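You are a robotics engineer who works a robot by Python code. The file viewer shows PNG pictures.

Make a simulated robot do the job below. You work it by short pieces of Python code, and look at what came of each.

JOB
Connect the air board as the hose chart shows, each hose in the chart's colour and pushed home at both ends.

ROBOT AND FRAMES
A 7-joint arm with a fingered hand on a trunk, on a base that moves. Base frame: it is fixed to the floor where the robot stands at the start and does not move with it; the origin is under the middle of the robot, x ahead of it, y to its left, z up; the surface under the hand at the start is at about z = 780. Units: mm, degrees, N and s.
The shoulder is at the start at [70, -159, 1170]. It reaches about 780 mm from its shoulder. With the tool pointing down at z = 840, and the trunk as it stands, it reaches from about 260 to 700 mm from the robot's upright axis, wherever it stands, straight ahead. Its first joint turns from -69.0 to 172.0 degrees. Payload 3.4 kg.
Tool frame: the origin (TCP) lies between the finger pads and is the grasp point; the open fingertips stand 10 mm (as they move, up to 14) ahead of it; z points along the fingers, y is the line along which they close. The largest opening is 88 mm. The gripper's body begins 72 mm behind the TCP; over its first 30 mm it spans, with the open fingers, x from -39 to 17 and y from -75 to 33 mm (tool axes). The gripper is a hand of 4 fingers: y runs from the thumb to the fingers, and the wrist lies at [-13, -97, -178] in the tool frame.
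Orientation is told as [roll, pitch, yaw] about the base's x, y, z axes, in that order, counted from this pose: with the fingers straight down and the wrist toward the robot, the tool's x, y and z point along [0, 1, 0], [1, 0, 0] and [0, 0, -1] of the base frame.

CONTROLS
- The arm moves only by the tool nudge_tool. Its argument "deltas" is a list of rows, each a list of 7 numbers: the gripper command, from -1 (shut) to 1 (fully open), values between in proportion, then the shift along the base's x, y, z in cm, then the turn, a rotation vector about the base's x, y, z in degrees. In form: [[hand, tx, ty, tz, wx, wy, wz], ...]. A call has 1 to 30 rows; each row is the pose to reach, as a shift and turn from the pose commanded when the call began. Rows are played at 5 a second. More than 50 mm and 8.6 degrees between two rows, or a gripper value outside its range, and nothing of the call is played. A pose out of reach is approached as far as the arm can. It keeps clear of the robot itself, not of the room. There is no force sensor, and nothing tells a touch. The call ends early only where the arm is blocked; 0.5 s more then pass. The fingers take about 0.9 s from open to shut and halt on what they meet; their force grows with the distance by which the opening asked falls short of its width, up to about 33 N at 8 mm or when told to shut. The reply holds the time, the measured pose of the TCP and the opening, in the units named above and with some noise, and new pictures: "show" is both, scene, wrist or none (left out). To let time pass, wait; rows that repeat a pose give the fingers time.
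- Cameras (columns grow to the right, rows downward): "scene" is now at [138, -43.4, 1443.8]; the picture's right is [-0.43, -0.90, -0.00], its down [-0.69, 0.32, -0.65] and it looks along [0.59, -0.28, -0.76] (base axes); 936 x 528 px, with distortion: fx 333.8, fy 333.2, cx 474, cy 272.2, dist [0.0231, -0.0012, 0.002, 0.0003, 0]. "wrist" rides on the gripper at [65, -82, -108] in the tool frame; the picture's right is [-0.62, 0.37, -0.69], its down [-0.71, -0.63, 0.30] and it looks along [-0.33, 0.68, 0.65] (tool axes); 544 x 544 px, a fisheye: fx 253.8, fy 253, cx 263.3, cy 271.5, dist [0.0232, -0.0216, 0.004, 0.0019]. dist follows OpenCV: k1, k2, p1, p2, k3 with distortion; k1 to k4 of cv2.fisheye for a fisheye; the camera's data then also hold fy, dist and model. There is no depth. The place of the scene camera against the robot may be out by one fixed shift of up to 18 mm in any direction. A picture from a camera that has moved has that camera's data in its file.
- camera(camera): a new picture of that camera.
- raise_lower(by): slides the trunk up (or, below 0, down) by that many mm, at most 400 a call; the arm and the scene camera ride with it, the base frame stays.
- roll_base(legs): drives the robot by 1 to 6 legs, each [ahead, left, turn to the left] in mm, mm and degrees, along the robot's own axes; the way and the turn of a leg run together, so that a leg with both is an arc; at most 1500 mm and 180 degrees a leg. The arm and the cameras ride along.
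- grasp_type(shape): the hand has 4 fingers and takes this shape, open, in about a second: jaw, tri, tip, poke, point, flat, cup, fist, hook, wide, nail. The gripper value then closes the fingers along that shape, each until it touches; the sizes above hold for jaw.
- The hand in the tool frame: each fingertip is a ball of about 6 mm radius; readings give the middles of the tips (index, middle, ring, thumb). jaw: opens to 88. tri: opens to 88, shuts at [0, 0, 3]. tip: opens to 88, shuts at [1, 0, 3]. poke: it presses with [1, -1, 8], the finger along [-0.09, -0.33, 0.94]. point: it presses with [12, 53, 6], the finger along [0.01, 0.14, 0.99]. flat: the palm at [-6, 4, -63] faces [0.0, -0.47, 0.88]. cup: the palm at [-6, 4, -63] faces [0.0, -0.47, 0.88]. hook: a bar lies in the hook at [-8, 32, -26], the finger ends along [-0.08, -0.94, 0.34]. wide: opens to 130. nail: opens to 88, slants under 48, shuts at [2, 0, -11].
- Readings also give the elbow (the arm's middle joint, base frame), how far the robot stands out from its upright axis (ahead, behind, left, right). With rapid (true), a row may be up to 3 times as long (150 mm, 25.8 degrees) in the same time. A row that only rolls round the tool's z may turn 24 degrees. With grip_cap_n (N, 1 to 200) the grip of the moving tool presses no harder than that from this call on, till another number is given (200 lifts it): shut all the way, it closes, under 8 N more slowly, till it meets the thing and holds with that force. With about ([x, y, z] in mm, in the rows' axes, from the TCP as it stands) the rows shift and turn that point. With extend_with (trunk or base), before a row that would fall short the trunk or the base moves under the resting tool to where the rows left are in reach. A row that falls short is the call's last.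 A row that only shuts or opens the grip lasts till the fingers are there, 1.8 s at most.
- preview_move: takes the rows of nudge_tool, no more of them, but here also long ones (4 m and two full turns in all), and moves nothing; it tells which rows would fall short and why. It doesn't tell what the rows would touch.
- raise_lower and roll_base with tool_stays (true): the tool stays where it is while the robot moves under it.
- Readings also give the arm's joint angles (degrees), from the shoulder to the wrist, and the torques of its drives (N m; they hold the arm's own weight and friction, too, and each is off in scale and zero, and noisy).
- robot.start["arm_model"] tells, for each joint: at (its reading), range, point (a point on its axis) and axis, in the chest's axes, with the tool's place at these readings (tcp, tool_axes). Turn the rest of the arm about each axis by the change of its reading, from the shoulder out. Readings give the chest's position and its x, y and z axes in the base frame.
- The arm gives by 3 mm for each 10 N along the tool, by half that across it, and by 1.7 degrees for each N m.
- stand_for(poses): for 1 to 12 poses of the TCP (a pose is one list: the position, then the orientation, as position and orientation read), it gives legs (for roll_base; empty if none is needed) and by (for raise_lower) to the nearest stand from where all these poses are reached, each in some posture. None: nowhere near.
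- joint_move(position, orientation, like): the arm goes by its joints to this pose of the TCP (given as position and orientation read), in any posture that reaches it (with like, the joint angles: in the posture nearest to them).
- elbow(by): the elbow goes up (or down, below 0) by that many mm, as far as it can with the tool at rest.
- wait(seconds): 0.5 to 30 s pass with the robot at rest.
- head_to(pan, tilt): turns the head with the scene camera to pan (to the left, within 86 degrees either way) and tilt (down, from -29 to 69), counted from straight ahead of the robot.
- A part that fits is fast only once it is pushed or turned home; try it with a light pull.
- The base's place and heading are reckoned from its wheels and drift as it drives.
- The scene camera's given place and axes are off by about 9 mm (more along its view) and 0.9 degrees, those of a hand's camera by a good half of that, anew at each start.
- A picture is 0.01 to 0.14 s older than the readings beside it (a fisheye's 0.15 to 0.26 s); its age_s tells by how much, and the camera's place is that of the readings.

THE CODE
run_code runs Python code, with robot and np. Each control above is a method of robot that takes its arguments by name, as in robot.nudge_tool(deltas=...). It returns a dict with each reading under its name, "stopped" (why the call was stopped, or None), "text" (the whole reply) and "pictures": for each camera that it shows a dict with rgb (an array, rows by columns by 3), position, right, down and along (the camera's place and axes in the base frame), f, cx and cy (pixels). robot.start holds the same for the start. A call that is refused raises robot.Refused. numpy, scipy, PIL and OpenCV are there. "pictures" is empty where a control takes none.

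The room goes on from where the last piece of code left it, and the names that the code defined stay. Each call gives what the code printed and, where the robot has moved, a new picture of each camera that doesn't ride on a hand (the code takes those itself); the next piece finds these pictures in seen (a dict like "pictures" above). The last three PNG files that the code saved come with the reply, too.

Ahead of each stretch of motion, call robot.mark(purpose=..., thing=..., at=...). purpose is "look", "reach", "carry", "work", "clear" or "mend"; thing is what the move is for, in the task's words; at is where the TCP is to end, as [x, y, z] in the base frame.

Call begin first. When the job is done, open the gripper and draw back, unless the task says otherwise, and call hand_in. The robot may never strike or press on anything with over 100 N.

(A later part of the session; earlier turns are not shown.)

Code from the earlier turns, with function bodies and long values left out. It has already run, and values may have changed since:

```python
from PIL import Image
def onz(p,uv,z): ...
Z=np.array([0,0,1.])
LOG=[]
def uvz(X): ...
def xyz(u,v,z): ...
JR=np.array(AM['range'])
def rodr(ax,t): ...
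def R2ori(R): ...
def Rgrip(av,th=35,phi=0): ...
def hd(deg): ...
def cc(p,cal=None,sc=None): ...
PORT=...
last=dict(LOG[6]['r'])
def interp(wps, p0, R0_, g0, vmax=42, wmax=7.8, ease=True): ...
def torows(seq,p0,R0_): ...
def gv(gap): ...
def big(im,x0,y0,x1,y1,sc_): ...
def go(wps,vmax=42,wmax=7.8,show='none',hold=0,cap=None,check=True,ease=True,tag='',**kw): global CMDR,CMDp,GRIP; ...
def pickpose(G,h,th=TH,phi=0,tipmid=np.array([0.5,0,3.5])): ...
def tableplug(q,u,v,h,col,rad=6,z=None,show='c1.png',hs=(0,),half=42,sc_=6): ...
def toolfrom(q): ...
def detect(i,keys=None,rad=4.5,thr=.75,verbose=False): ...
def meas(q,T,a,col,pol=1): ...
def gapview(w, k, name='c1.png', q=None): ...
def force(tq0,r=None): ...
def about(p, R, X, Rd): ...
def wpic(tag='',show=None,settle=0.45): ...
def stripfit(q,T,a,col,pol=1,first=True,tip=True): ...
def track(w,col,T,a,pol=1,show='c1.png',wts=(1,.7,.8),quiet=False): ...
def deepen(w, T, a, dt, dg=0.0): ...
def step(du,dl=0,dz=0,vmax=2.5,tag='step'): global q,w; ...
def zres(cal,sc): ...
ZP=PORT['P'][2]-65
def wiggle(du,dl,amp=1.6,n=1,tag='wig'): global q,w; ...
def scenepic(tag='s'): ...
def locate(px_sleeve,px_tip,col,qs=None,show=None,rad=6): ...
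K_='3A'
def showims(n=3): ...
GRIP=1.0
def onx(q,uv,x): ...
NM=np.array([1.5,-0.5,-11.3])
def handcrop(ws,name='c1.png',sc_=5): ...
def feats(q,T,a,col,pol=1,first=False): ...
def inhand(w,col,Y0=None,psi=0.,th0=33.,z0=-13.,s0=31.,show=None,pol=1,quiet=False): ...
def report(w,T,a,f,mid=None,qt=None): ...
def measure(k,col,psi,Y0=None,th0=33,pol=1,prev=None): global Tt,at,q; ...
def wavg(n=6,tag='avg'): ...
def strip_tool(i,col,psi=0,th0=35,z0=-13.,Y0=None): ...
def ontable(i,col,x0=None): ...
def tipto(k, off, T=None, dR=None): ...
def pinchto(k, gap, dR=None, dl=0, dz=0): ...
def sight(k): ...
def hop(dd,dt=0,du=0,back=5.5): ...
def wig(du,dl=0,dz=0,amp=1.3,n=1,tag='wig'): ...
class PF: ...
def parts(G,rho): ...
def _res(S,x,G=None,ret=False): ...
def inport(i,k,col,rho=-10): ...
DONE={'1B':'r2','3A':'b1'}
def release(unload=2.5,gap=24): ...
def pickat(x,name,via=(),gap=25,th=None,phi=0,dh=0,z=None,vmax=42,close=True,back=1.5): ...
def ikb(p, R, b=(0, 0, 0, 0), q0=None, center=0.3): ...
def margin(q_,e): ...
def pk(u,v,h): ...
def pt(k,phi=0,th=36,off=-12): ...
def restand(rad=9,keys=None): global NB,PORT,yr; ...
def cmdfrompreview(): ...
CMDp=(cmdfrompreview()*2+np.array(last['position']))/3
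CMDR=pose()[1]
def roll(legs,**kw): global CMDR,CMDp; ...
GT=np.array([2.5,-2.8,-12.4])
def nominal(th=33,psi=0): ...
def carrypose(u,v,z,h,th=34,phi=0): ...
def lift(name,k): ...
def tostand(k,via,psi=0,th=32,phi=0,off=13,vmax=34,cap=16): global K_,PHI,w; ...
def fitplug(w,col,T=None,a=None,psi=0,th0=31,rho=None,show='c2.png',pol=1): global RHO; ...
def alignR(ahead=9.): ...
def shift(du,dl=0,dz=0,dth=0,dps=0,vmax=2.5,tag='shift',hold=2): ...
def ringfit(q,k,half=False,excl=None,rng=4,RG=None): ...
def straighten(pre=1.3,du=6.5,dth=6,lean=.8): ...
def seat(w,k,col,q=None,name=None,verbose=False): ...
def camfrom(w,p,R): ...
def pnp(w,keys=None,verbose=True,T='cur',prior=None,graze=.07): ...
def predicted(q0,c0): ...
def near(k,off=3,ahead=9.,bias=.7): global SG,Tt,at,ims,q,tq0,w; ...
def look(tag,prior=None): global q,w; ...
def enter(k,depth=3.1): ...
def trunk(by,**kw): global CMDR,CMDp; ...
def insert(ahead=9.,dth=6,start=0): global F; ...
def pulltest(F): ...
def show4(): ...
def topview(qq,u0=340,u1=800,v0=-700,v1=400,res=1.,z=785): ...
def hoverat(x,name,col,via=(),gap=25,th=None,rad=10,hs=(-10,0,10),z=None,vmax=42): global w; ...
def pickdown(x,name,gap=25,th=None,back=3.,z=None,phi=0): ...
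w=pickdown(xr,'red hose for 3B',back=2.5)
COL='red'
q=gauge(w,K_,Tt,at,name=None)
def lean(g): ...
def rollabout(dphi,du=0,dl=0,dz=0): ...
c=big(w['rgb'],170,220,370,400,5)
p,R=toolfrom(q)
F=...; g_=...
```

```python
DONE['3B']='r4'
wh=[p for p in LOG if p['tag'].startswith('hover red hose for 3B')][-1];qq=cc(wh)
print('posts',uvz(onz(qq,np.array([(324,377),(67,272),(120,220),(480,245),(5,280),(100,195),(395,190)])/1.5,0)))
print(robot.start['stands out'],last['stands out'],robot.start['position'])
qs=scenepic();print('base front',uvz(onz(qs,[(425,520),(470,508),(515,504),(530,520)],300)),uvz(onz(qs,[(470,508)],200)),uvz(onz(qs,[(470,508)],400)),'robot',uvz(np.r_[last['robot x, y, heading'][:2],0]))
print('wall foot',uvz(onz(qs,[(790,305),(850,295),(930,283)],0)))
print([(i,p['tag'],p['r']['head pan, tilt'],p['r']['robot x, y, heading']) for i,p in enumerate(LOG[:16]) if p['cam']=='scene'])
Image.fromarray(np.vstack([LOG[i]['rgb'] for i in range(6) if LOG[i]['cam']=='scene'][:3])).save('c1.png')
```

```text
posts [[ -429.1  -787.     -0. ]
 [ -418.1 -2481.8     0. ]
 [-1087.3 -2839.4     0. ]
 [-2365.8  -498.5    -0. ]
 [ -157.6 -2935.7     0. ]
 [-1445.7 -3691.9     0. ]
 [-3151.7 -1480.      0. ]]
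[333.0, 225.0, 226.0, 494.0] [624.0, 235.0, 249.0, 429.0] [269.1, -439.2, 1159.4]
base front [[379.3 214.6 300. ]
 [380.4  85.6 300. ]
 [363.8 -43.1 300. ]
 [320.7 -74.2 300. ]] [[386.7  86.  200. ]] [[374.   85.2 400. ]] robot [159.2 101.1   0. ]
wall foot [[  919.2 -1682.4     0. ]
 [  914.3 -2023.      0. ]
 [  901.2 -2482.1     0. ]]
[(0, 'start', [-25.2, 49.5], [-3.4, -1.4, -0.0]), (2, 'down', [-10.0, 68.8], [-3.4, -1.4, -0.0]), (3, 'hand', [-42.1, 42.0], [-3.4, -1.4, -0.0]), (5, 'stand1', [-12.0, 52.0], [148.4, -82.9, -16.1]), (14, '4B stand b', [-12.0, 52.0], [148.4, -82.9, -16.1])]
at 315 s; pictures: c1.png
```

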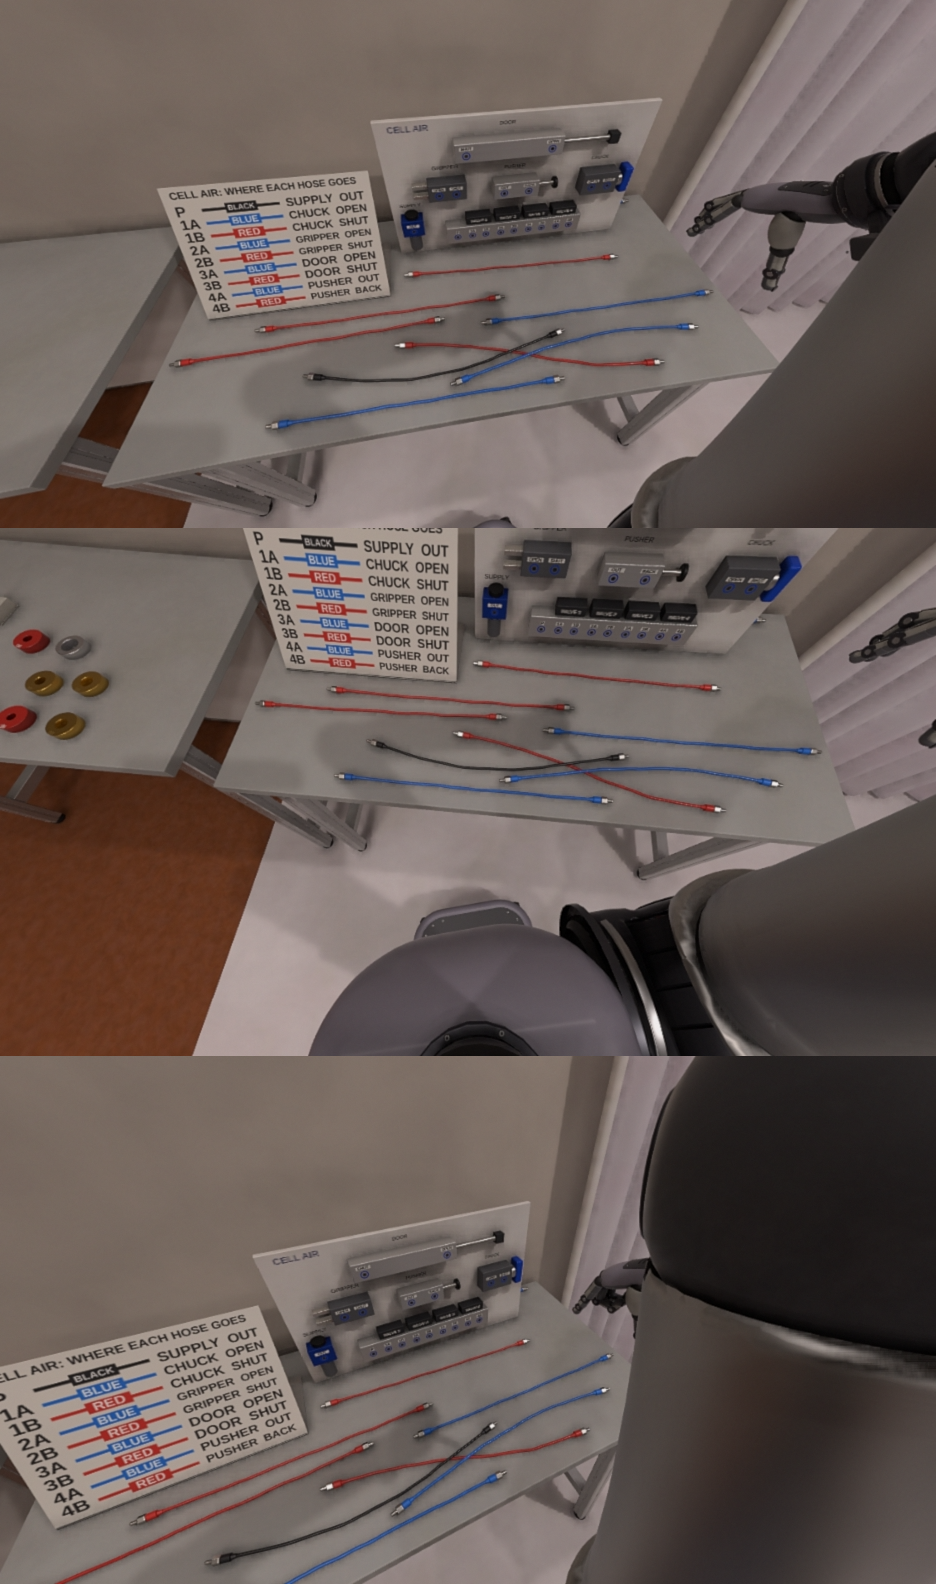

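```python
def release(unload=2.5,gap=24,tight=False):
    robot.mark(purpose='clear',thing='%s plug in %s'%(COL,K_),at=list(CMDp-45*CMDR[:,2]))
    if tight:
        c=CMDp+unload*NB;go([(c,CMDR,gv(15))],hold=2);go([(c+9*Z-2*NB,CMDR,gv(18))],vmax=4,ease=False)
        return [(CMDp-10*CMDR[:,2]+6*Z,CMDR),(CMDp-34*CMDR[:,2]+12*Z,CMDR,gv(gap))]
    go([(CMDp+unload*NB,CMDR,gv(gap))],hold=2)
    return [(CMDp-16*CMDR[:,2],CMDR),(CMDp-42*CMDR[:,2]+8*Z,CMDR)]
via=release(unload=2,tight=True)
go(via+[carrypose(600,-220,955,0,25)])
robot.mark(purpose='reach',thing='red hose on the floor',at=list(xyz(460,-780,955)))
roll([[-140,-560,0]])
w=wpic('floor look',show=1.8)
```

```text
rolled to [-102.  -452.4  -15.9] [  26.6 -463.     0. ] stopped None cmd-meas [ 1.8  3.1 -1.1]
at 323 s; pictures: scene, w0.png
```

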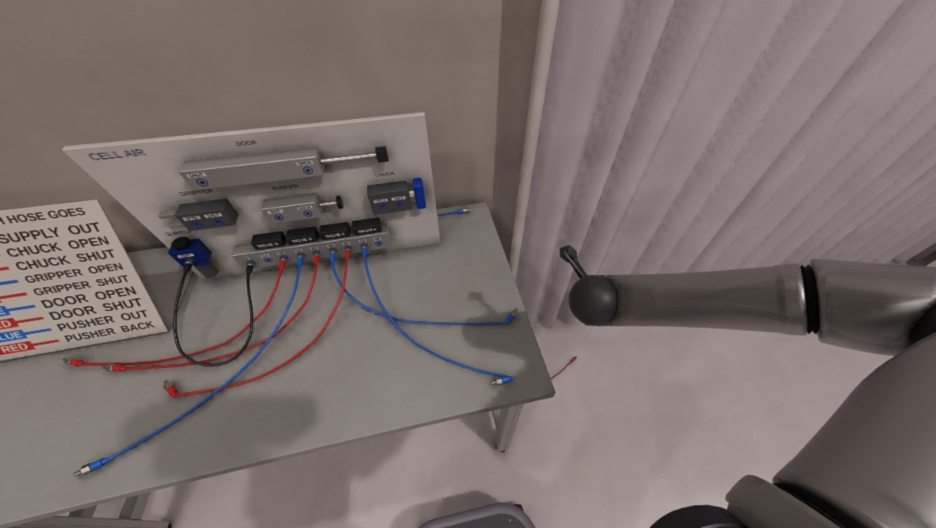

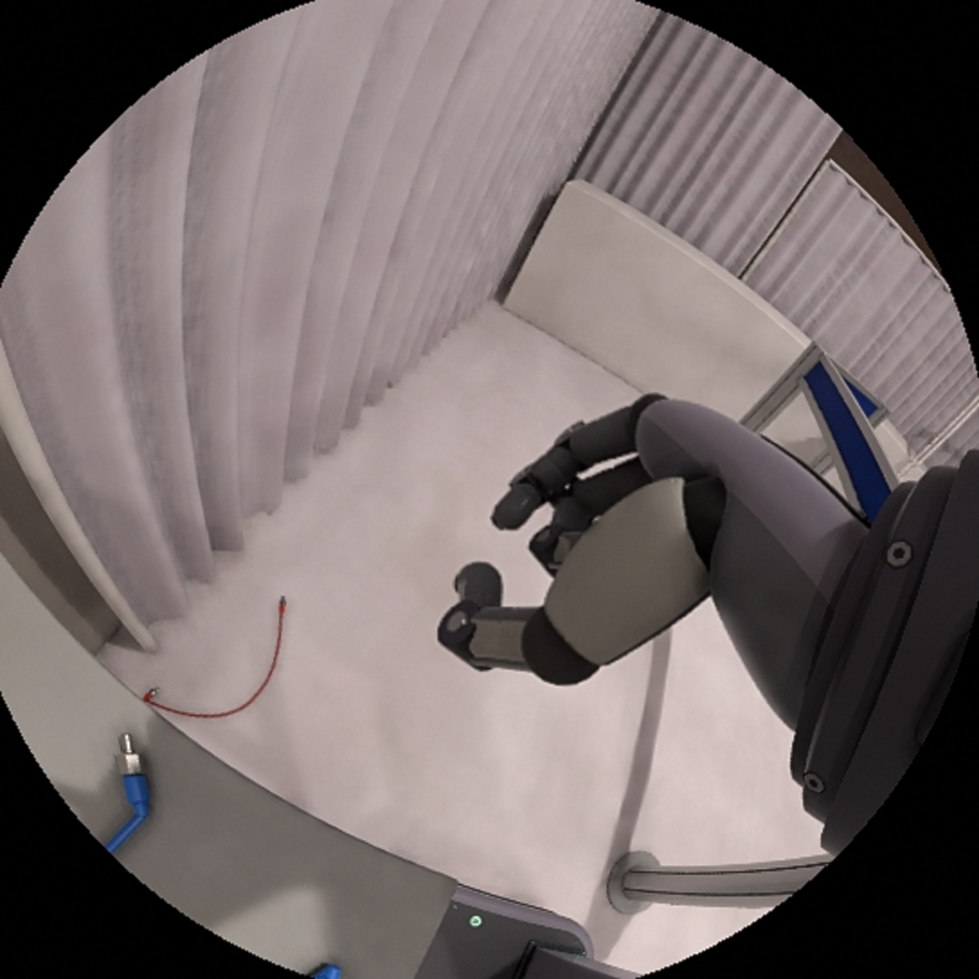

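```python
qs=restand();qq=cc(w)
print('r1 scene',uvz(onz(qs,[(576,356),(573,360),(553,377)],6)))
print('r1 wrist',uvz(onz(qq,np.array([(283,598),(282,608),(275,660),(235,711),(190,715),(147,699),(157,690)])/1.8,6)))
print('post',uvz(onz(qq,np.array([(633,882)])/1.8,0)),'blinds foot',uvz(onz(qq,np.array([(152,648),(230,550),(330,450),(420,350)])/1.8,0)),uvz(onz(qs,[(550,328),(515,300)],0)))
print('b4',uvz(onz(qs,[(440,215),(458,212),(470,211)],ZP)),'table corners',uvz(onz(qs,[(486,203),(554,390)],782)),'board foot',uvz(onz(qs,[(440,243)],782)))
Image.fromarray(np.clip(big(qs['rgb'],400,170,520,260,9)*1.4,0,255).astype(np.uint8)).save('c1.png')
Image.fromarray(topview(qs,300,1050,-800,400)).save('c2.png')
```

```text
restand ['1A', '4B', 'GO', 'GS', 'PO', 'PB', 'CO', 'CS', 'DS', 'DO'] [3.87 0.48] 0.10255557993232309 rms 0.09
restand ['1A', '4B', 'GO', 'GS', 'PO', 'PB', 'CO', 'CS', 'DS', 'DO'] [-0.02  0.  ] -0.002938356021339496 rms 0.09
r1 scene [[  732.  -1074.      6. ]
 [  716.1 -1052.9     6. ]
 [  657.5  -935.      6. ]]
r1 wrist [[  728.7 -1071.8     6. ]
 [  715.7 -1048.8     6. ]
 [  656.7  -931.2     6. ]
 [  665.5  -777.6     6. ]
 [  742.   -707.5     6. ]
 [  841.9  -672.5     6. ]
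 [  835.6  -704.6     6. ]]
post [[-420.8 -791.     0. ]] blinds foot [[  908.1  -774.5     0. ]
 [  917.3 -1096.6     0. ]
 [  906.  -1547.      0. ]
 [  953.2 -2248.5     0. ]] [[  898.5 -1007.1     0. ]
 [ 1093.7  -882.1     0. ]]
b4 [[ 944.6 -529.9  788.4]
 [ 947.1 -585.9  788.4]
 [ 944.3 -622.9  788.4]] table corners [[ 978.8 -681.2  782. ]
 [ 372.5 -689.9  782. ]] board foot [[ 834.  -514.5  782. ]]
at 323 s; pictures: c1.png, c2.png
```

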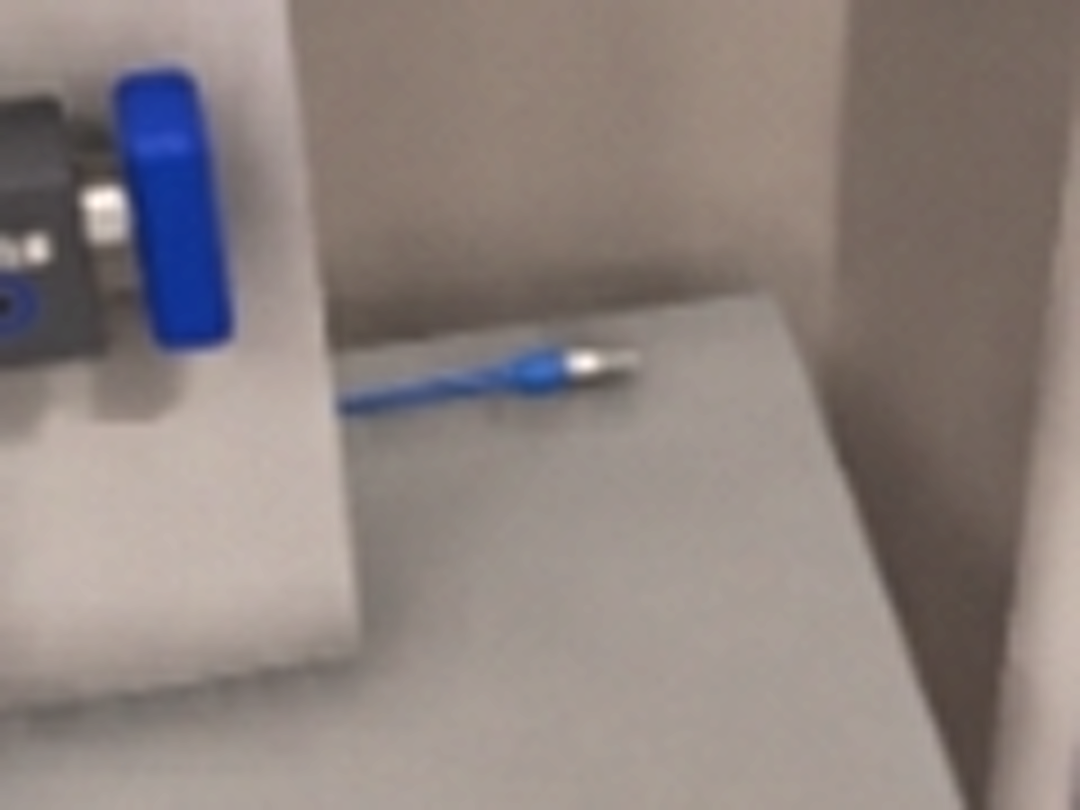

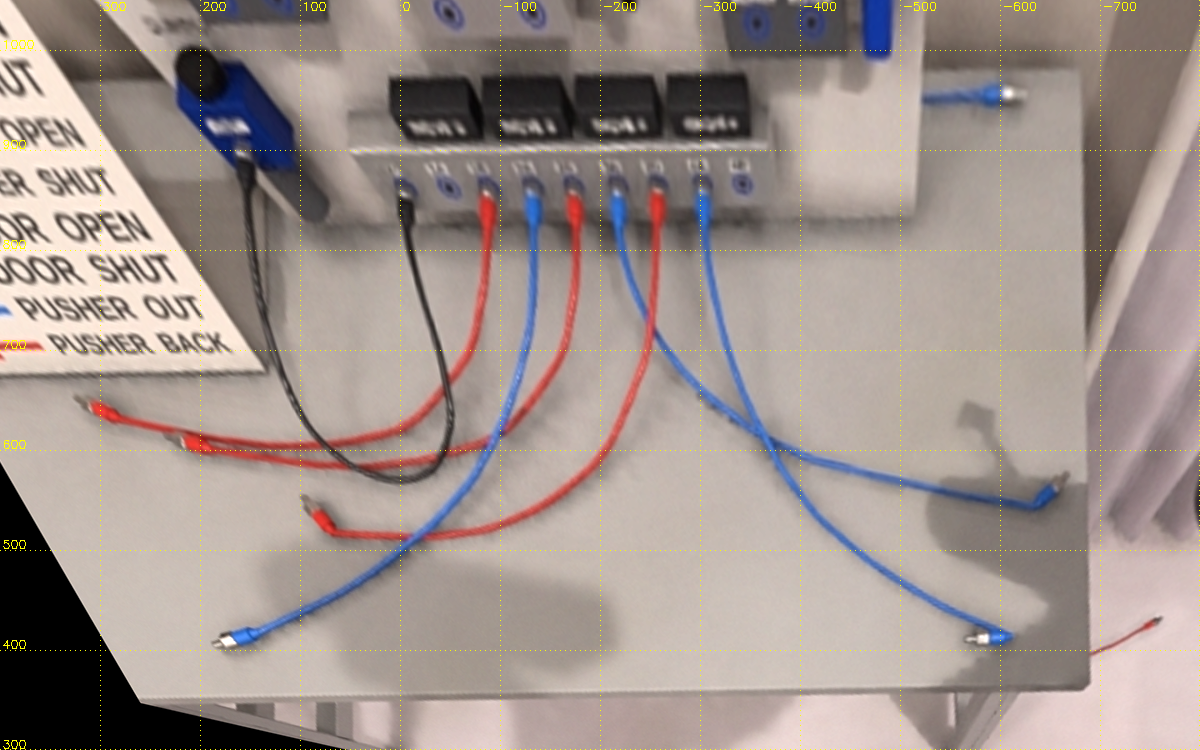

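```python
print('wall foot',uvz(onz(qq,np.array([(100,652),(112,634)])/1.8,0)))
rb=uvz(np.r_[last['robot x, y, heading'][:2],0]);print(rb,last['trunk travel left (down, up)'],last['chest position'])
pf,Rf=pickpose(xyz(716,-1052,5.4),-54,35,0,tipmid=NM)
print(robot.stand_for(poses=[list(pf)+list(R2ori(Rf)),list(pf+60*Z)+list(R2ori(Rf))])['text'])
for u,v,h in [(250,-1050,15),(300,-1050,10),(300,-1050,0),(330,-1030,0),(300,-1030,20),(350,-1050,10)]:
    print((u,v,h),[margin(*ikb(pf+dz*Z,Rf,(u-rb[0],v-rb[1],h,tz))) for tz in(-820,-760,-700) for dz in(0,150)])
q_,e=ikb(pf,Rf,(300-rb[0],-1030-rb[1],10,-800));print(q_)
```

```text
wall foot [[1004.6 -679.5    0. ]
 [1009.6 -733.2    0. ]]
[  26.6 -463.     0. ] [-817.0, 23.0] [-101.9, -457.6, 1195.2]
legs: [[300.0, -450.0, 0.0]]
by: -800.0
(250, -1050, 15) [' 19/j6', ' 15/j6', ' 19/j6', ' 17/j6', 'X  16 ', ' 19/j6']
(300, -1050, 10) [' 19/j6', ' 15/j6', ' 18/j2', ' 17/j6', ' 11/j2', ' 19/j6']
(300, -1050, 0) [' 10/j2', ' 10/j6', '  6/j2', ' 12/j6', 'X 103 ', ' 11/j2']
(330, -1030, 0) [' 14/j2', ' 14/j6', ' 12/j2', ' 16/j6', '  6/j2', ' 15/j2']
(300, -1030, 20) [' 27/j6', ' 21/j6', ' 27/j6', ' 24/j6', ' 27/j6', ' 26/j6']
(350, -1050, 10) [' 22/j6', ' 17/j6', ' 20/j2', ' 20/j6', ' 17/j2', ' 21/j6']
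[ 82.5  -0.1  44.3  70.3 104.4  93.5  53.8]
at 323 s; pictures: scene
```

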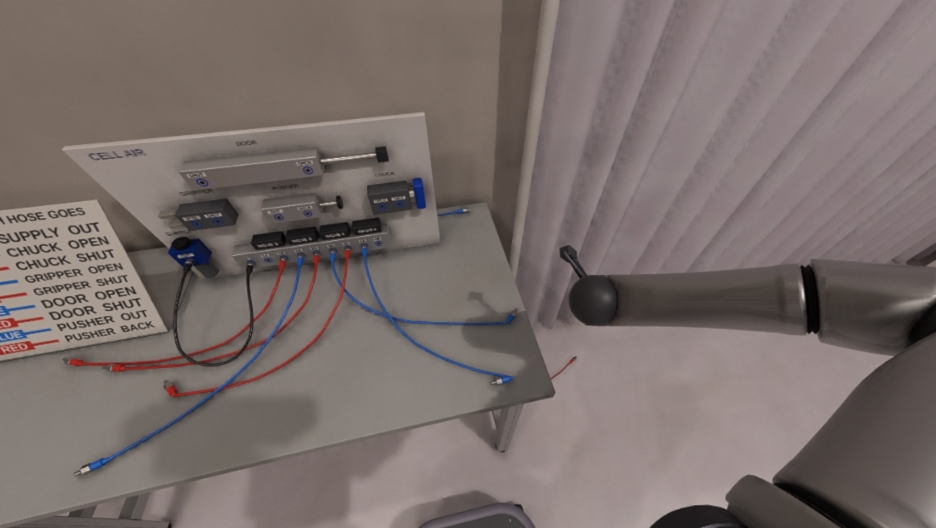

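```python
for th,ph in[(25,-8),(15,-10)]:
    pb,Rb=pickpose(xyz(953,-592,ZP-1),90,th,ph,tipmid=NM);print(th,ph,'wrist',uvz(pb+Rb@[-13,-97,-178]),'cam',uvz(pb+Rb@[65,-82,-108]))
    for u,v,h in [(170,-370,0),(170,-370,20),(200,-370,0),(230,-370,0),(200,-350,20),(230,-350,20),(200,-330,35),(300,-1030,20),(300,-1000,45),(380,-1000,30),(400,-980,45)]:
        print((u,v,h),[margin(*ikb(pb,Rb,(u-rb[0],v-rb[1],h,tz),q0=[100,20,0,50,60,40,-60])) for tz in(-50,-120,-200)])
print(robot.stand_for(poses=[list(pb)+list(R2ori(Rb))])['text'])
```

```text
25 -8 wrist [ 837.3 -675.6  917.5] cam [ 856.4 -575.3  889.4]
(170, -370, 0) ['X 157 ', 'X 112 ', 'X  78 ']
(170, -370, 20) ['X  81 ', 'X  39 ', 'X   4 ']
(200, -370, 0) ['X 108 ', 'X  59 ', 'X  27 ']
(230, -370, 0) ['X  51 ', '  9/j4', ' 36/j4']
(200, -350, 20) ['X  31 ', ' 18/j4', ' 39/j4']
(230, -350, 20) [' 24/j4', ' 46/j4', ' 52/j1']
(200, -330, 35) ['X  23 ', ' 24/j4', ' 41/j4']
(300, -1030, 20) ['X 203 ', 'X 176 ', 'X 140 ']
(300, -1000, 45) ['X  27 ', ' 35/j4', ' 40/j2']
(380, -1000, 30) ['X   8 ', ' 20/j2', ' 24/j2']
(400, -980, 45) [' 37/j2', ' 39/j2', ' 43/j2']
15 -10 wrist [ 830.7 -649.2  925.5] cam [ 853.7 -555.7  881.4]
(170, -370, 0) ['X 154 ', 'X 100 ', 'X  63 ']
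(170, -370, 20) ['X  72 ', 'X   6 ', ' 33/j4']
(200, -370, 0) ['X  90 ', 'X  39 ', ' 10/j4']
(230, -370, 0) ['X  29 ', ' 34/j4', ' 40/j2']
(200, -350, 20) ['X   7 ', ' 39/j4', ' 49/j4']
(230, -350, 20) [' 41/j4', ' 55/j4', ' 45/j1']
(200, -330, 35) [' 16/j4', ' 43/j4', ' 31/j1']
(300, -1030, 20) ['X 221 ', 'X 184 ', 'X 172 ']
(300, -1000, 45) ['X  49 ', ' 19/j4', ' 35/j2']
(380, -1000, 30) ['X  35 ', ' 11/j2', ' 17/j2']
(400, -980, 45) [' 34/j2', ' 36/j2', ' 39/j2']
legs: [[300.0, 75.0, 0.0]]
by: -200.0
at 323 s; pictures: scene
```

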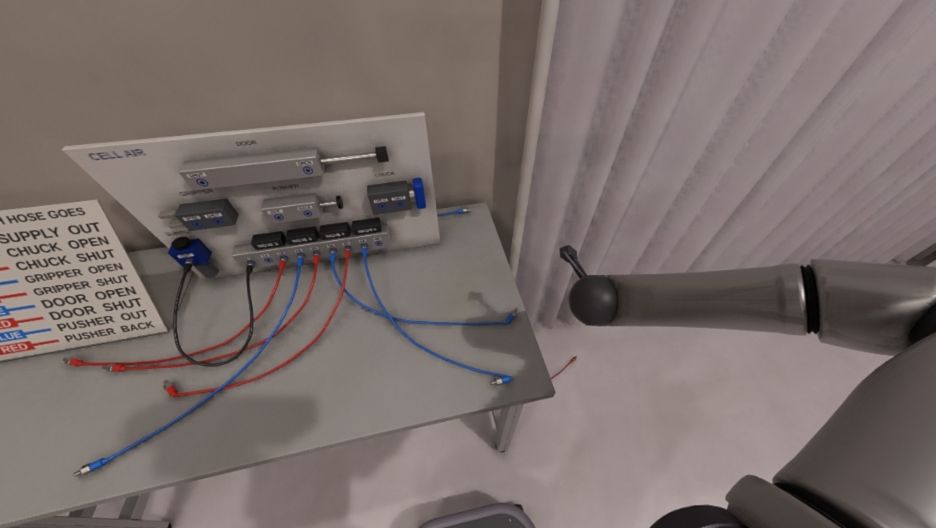

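```python
robot.mark(purpose='mend',thing='red hose on the floor',at=list(pf))
roll([[0,-470,0],[273,-97,20]])
qs=scenepic();Image.fromarray(topview(qs,450,1000,-1400,-600,z=4)).save('c2.png')
```

```text
rolled to [   41.  -1027.4     4.7] [ 322.6 -976.3    0. ] stopped None cmd-meas [-1.7 -8.3  0.7]
at 328 s; pictures: scene, c2.png
```

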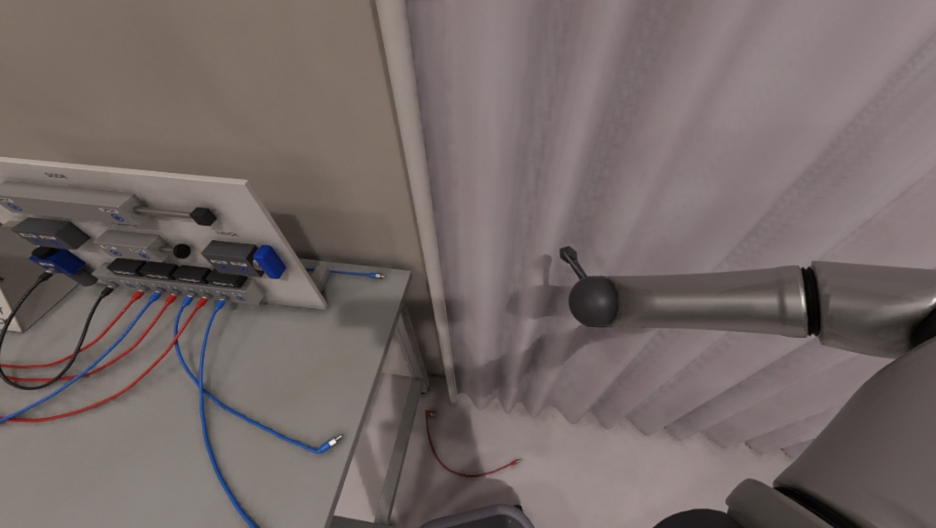

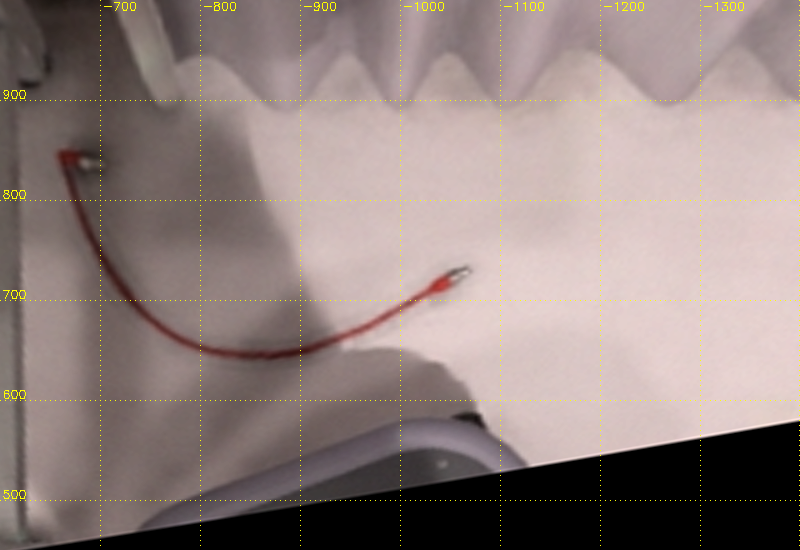

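```python
ZF=6.4
xf,s_=tableplug(qs,716,-1043,-60,'red',rad=8,z=ZF,hs=(-8,0,8),show='c2.png',half=16,sc_=10);print(xf,s_)
pf,Rf=pickpose(xyz(xf[0],xf[1],ZF-1)-18*hd(xf[2]),xf[2],35,0,tipmid=NM)
print([margin(*ikb(pf+dz*Z,Rf,(0,0,0,tz))) for tz in(-800,-760,-700) for dz in(0,100)])
go([(pf+(760+110)*Z,Rf)]);print(uvz(CMDp),last['elbow'],last['stands out'])
trunk(-380);trunk(-380);print(uvz(CMDp))
w=wpic('floor hover',show=1.6)
```

```text
[  716.8 -1043.1   -60.9] 0.31
[' 31/j6', ' 28/j6', ' 31/j6', ' 29/j6', ' 31/j6', ' 31/j6']
[  710.2 -1032.2   865.3] [389.3, -1270.5, 1186.5] [474.0, 244.0, 247.0, 351.0]
trunk None [-0.1  0.9 -1.1] [-437.0, 403.0]
trunk None [-0.   0.1  0.3] [-57.0, 783.0]
[  709.8 -1031.2   104.5]
at 341 s; pictures: scene, c2.png, w0.png
```

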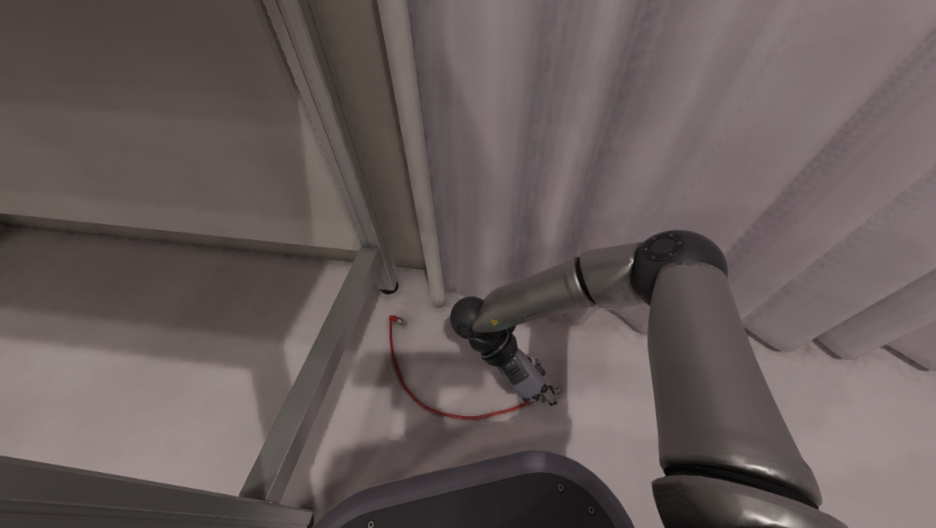

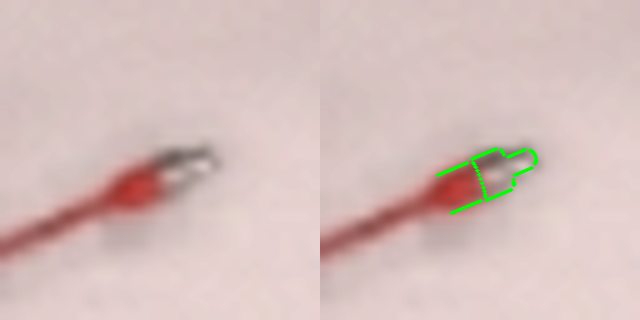

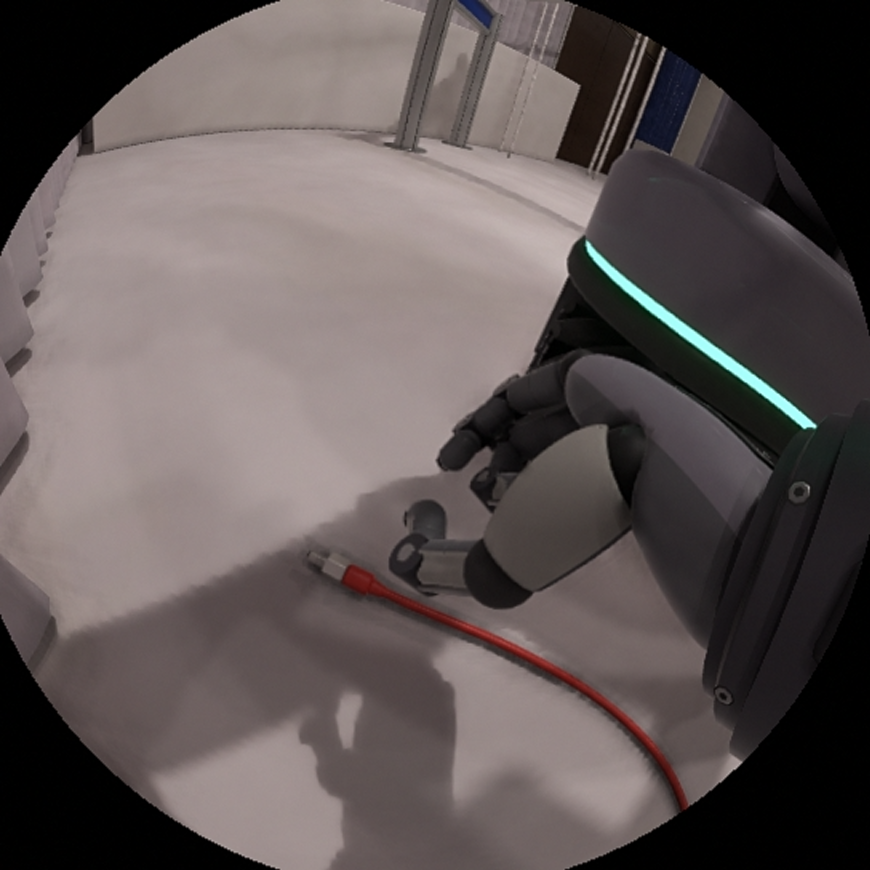

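```python
wA=w;qA=camfrom(wA,.5*(CMDp+toolfrom(cc(wA))[0]),toolfrom(cc(wA))[1])
xA=[tableplug(qA,*xf,'red',rad=8,z=z_,hs=(-6,0,6),show=None) for z_ in(ZF-4,ZF,ZF+4)];print(xA)
xf2=hoverat(xA[1][0],'red hose on the floor','red',z=ZF,vmax=22);qB=camfrom(w,.5*(CMDp+toolfrom(cc(w))[0]),toolfrom(cc(w))[1])
print([tableplug(qB,*xf2,'red',rad=4,z=z_,show=None) for z_ in(ZF-4,ZF,ZF+4)]);robot.mark(purpose='mend',thing='red hose on the floor',at=list(pf))
```

```text
[(array([  717.8, -1047.5,   -60.5]), np.float64(0.41)), (array([  719. , -1046.2,   -60.6]), np.float64(0.4)), (array([  720.1, -1045. ,   -60.7]), np.float64(0.39))]
plug [  718.9 -1046.6   -60.6] 0.26
[(array([  717.2, -1048.4,   -61. ]), np.float64(0.27)), (array([  718.9, -1046.6,   -60.6]), np.float64(0.26)), (array([  720.5, -1044.8,   -59.7]), np.float64(0.24))]
at 343 s; pictures: scene, c2.png
```

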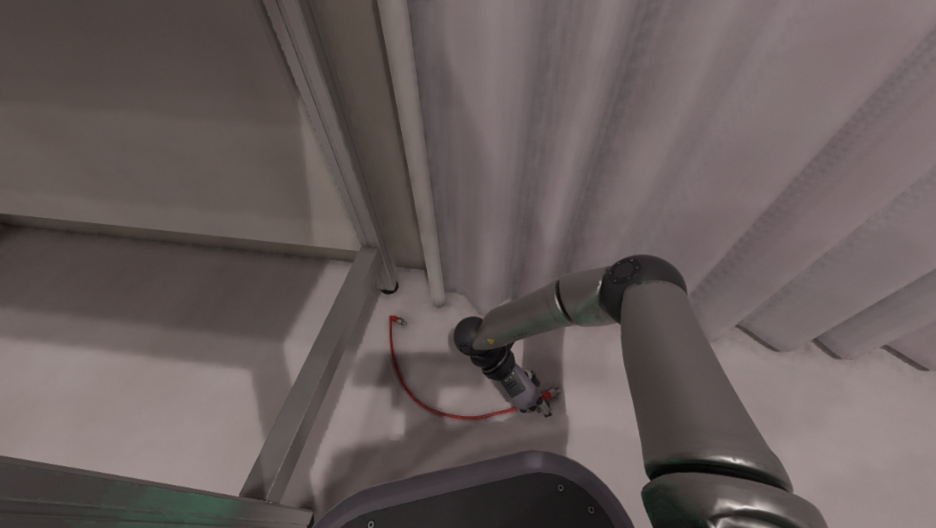

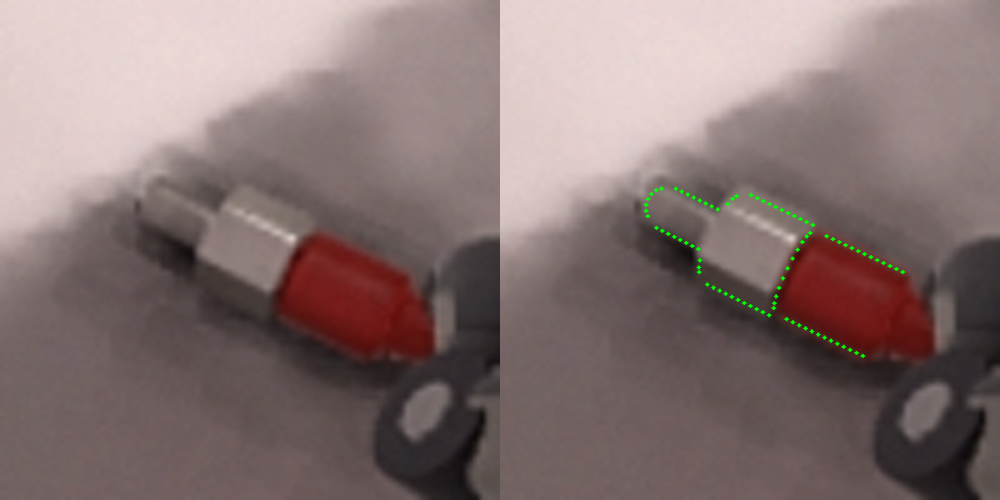

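```python
xf2[2]=-63;tq0=np.array(last['joint torques'])
w=pickdown(xf2,'red hose on the floor',back=3.2,z=7.0);print(force(tq0));handcrop([w])
```

```text
lag [0.2 0.3 1.4]
gripped 8.1 [3.3, 8.6, -10.9] [1.8, -13.2, -12.1]
[-0.  -0.3 -2.3]
at 347 s; pictures: scene, c1.png
```

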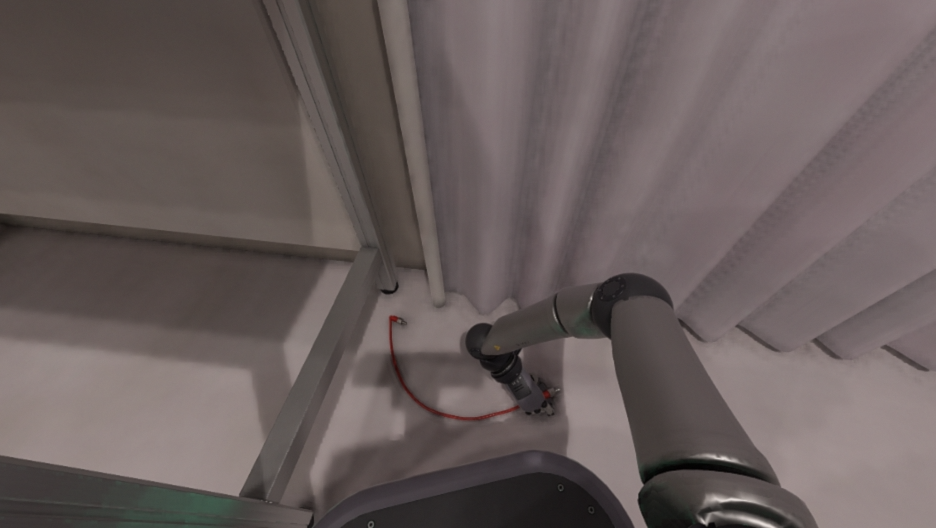

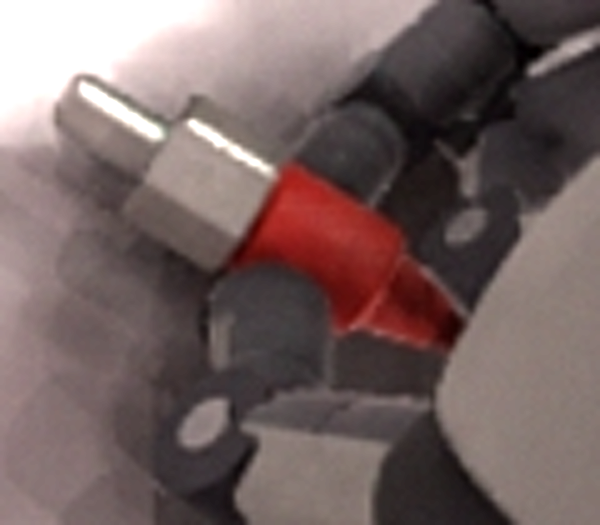

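```python
def relpose(ah,lf,z,h,beta,th=32,phi=0):
    # pinch ah ahead and lf left of the robot's axis; plug heading h from the robot's heading, raised by beta
    x,y,H=last['robot x, y, heading'];f=np.array([np.cos(np.radians(H)),np.sin(np.radians(H)),0]);l=np.cross(Z,f);g=np.array([np.cos(np.radians(H+h)),np.sin(np.radians(H+h)),0])
    R=rodr(np.cross(g,Z),np.radians(beta))@Rgrip(g,th,phi);return np.array([x,y,0])+ah*f+lf*l+z*Z-R@GT,R
zs=last['chest position'][2];print(zs,last['joint angles'])
for ah,lf,dz,h,b in [(440,-130,170,0,70),(440,-130,170,-30,70),(440,-130,170,-30,50),(450,-200,170,-30,65),(450,-60,170,-20,65),(420,-130,170,-50,65),(450,-130,170,0,45),(420,-130,0,-50,50),(420,-130,-200,-60,35)]:
    q_,e=ikb(*relpose(ah,lf,zs+dz,h,b));print((ah,lf,dz,h,b),margin(q_,e),q_)
rb=uvz(np.r_[last['robot x, y, heading'][:2],0]);hb=last['robot x, y, heading'][2]+16
print([margin(*ikb(*pt('4B',10,30),(200-rb[0],-350-rb[1],20-hb,tz),q0=[116,4,14,88,76,52,12])) for tz in(780,700,640)])
```

```text
433.7 [77.8, 23.5, 46.3, 81.4, 99.4, 87.9, 63.4]
(440, -130, 170, 0, 70)   5/j6 [160.6  33.5  51.7 136.2  48.6 110.2  30.9]
(440, -130, 170, -30, 70)   2/j1 [168.2  -1.   36.2 115.8  84.9 110.   42. ]
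(440, -130, 170, -30, 50)   2/j1 [168.1   7.4  43.3 110.5  92.1 110.2  23.2]
(450, -200, 170, -30, 65)   0/j1 [170.   11.   29.8 120.5  76.3 105.7  36.5]
(450, -60, 170, -20, 65)   5/j6 [164.4  -1.3  47.6 110.5  83.6 110.4  35.8]
(420, -130, 170, -50, 65)   0/j6 [167.7 -13.   29.4 103.4 104.4 115.   35.2]
(450, -130, 170, 0, 45)   8/j6 [157.3  38.9  64.4 126.5  66.3 106.9   3.9]
(420, -130, 0, -50, 50)   5/j6 [148.1 -10.7  33.7 109.8 114.5 109.8  56. ]
(420, -130, -200, -60, 35)  11/j6 [113.5  -8.2  31.1  94.  115.3 103.8  68.3]
[' 38/j2', ' 41/j2', ' 43/j4']
at 347 s; pictures: none, as the robot has not moved
```

```python
out=[]
for ah,lf in[(440,-130),(480,-130),(480,0),(440,-250)]:
    for h in(-20,10,30,50,70):
        for b in(45,65):
            for ph in(-25,0,25):
                q_,e=ikb(*relpose(ah,lf,zs+165,h,b,phi=ph),q0=[150,20,40,110,70,80,20]);m=np.minimum(q_-JR[:,0],JR[:,1]-q_).min()
                if e<2: out.append((m,(ah,lf,h,b,ph),q_))
for o in sorted(out,key=lambda o:-o[0])[:10]: print('%.0f'%o[0],o[1],o[2])
```

```text
35 (480, 0, 70, 45, 25) [119.9  57.8  94.  109.3 111.8  39.9 -77.5]
35 (440, -250, 50, 45, 25) [129.6  92.   92.8 109.4 117.7  59.2 -91.6]
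34 (480, -130, 70, 45, 25) [ 116.    72.9   98.5  102.4  130.1   52.3 -103.2]
33 (440, -130, 70, 45, 25) [121.6  79.1  95.8 110.6 130.6  52.3 -99.3]
31 (440, -250, 70, 45, 0) [ 129.7   95.3   90.4  112.7  117.2   49.1 -108.3]
28 (480, -130, 50, 45, 25) [127.3  76.4  90.7 116.1 100.5  48.1 -67. ]
27 (440, -250, 50, 65, 25) [132.6 100.8  80.9 117.5 126.3  34.5 -98.8]
26 (480, 0, 70, 65, 25) [141.9  58.9  57.7 117.6  20.6  -3.4  21.2]
25 (480, 0, 50, 45, 25) [128.6  56.5  89.1 119.4  79.5  47.6 -35.6]
25 (440, -250, 70, 65, 0) [ 134.5  102.2   77.7  119.4  124.6   28.3 -108. ]
at 347 s; pictures: none, as the robot has not moved
```

```python
COL='red'
robot.mark(purpose='mend',thing='red hose from the floor to 4B',at=list(PORT['4B']-19*NB))
go([(CMDp+16*Z,CMDR)],vmax=8,ease=False);print(last['finger_gap'])
go([relpose(410,-165,180,-65,15,33),relpose(440,-145,390,-15,38,32,8),relpose(460,-130,zs+165,30,50,32,15)],vmax=36,cap=16);print(last['finger_gap'],last['joint angles'])
w=wpic('floor lifted',show=1.5,settle=0)
```

```text
6.8
PREVIEW would fall short: row 15, 16, 17 (row 15: joint 4 at its end (1 is at the shoulder); short by 32.0 mm and 8.0 degrees; another posture of the arm reaches the last pose; with extend_with the robot looks for a place from which the rows are in reach)
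fingertips at the last pose, as now bent (base frame): [[519.0, -1125.0, 597.0], [486.0, -1145.0, 593.0], [476.0, -1147.0, 580.0], [504.0, -1112.0, 599.0]]
Traceback (most recent call last):
  File "code170", line 4, in <module>
    go([relpose(410,-165,180,-65,15,33),relpose(440,-145,390,-15,38,32,8),relpose(460,-130,zs+165,30,50,32,15)],vmax=36,cap=16);print(last['finger_gap'],last['joint angles'])
    ~~^^^^^^^^^^^^^^^^^^^^^^^^^^^^^^^^^^^^^^^^^^^^^^^^^^^^^^^^^^^^^^^^^^^^^^^^^^^^^^^^^^^^^^^^^^^^^^^^^^^^^^^^^^^^^^^^^^^^^^^^^
  File "code18", line 12, in go
    if 'every row is in reach' not in t: print('PREVIEW',t);raise RuntimeError('not in reach')
                                                            ^^^^^^^^^^^^^^^^^^^^^^^^^^^^^^^^^^
RuntimeError: not in reach
at 348 s; pictures: scene
```

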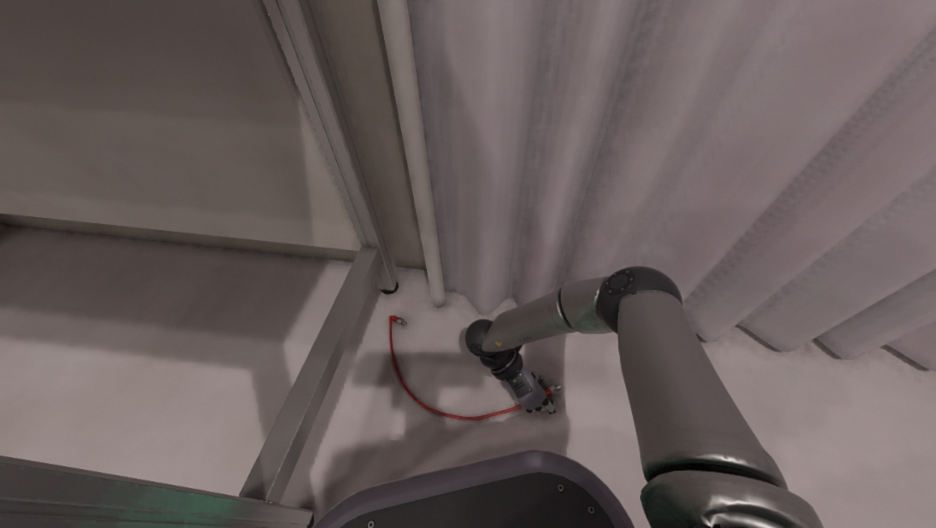

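```python
def test(wps,vmax=42,wmax=7.8):
    wps=[(np.array(w_[0],float),w_[1],GRIP) for w_ in wps];sq=interp(wps,CMDp,CMDR,GRIP,vmax,wmax,True)
    if len(sq)>30: sq=[sq[int(i)] for i in np.linspace(0,len(sq)-1,30)]
    t=robot.preview_move(deltas=torows(sq,CMDp,CMDR))['text'];return len(sq),t.split('\n')[0][:170]
for ah,lf,h,b,ph in[(490,-80,10,48,10),(490,-80,20,50,15),(500,-120,10,48,10),(500,-100,0,45,15),(500,-60,25,50,20)]:
    wp=[relpose(440,-150,180,-65,15,33),relpose(ah,lf-20,390,-28,35,32,ph/2),relpose(ah,lf,zs+165,h,b,32,ph)];p_,R_=wp[-1]
    print((ah,lf,h,b,ph),test(wp,36),margin(*ikb(p_,R_,q0=[150,20,40,110,70,80,20])),'pinch',uvz(p_),'cam',uvz(p_+R_@[65,-82,-108]),'wrist',uvz(p_+R_@[-13,-97,-178]))
```

```text
(490, -80, 10, 48, 10) (18, 'every row is in reach')  20/j4 pinch [ 819.9 -872.4  593.9] cam [ 700.2 -875.   684.9] wrist [ 621.9 -908.   621.8]
(490, -80, 20, 50, 15) (19, 'every row is in reach')  15/j4 pinch [ 818.2 -869.7  594.3] cam [ 703.8 -906.7  684.6] wrist [ 634.7 -953.2  619.2]
(500, -120, 10, 48, 10) (18, 'every row is in reach')  19/j4 pinch [ 843.4 -906.3  593.9] cam [ 723.7 -908.9  684.9] wrist [ 645.4 -941.9  621.8]
(500, -100, 0, 45, 15) (18, 'every row is in reach')  19/j6 pinch [ 836.5 -888.6  593.2] cam [ 724.1 -881.3  692.8] wrist [ 638.3 -903.2  634.9]
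(500, -60, 25, 50, 20) (20, 'every row is in reach')  18/j4 pinch [ 819.  -846.   594.3] cam [ 715.4 -903.6  686.9] wrist [ 651.5 -957.7  622. ]
at 348 s; pictures: scene
```

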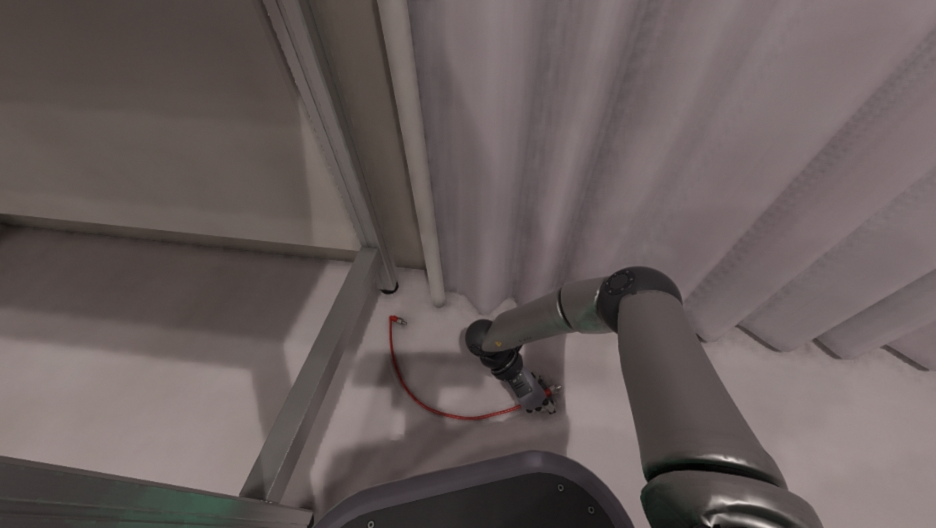

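```python
ah,lf,h,b,ph=490,-80,10,48,10
go([relpose(422,-150,180,-65,15,33),relpose(ah-5,lf-20,390,-28,35,32,ph/2),relpose(ah,lf,zs+165,h,b,32,ph)],vmax=36,cap=16);print(last['finger_gap'],last['joint angles'])
assert last['finger_gap']>3.5
trunk(390);trunk(min(400,last['trunk travel left (down, up)'][1]-2));print(uvz(CMDp),last['finger_gap'])
w=wpic('floor lifted',show=1.5,settle=0)
```

```text
5.7 [156.0, 37.8, 61.9, 124.0, 62.0, 86.4, 8.0]
trunk None [-0.2  1.1 -0.4] [-447.0, 393.0]
trunk None [-0.3 -0.4 -0.4] [-838.0, 2.0]
[ 819.3 -871.8 1374.1] 5.5
at 365 s; pictures: scene, w0.png
```

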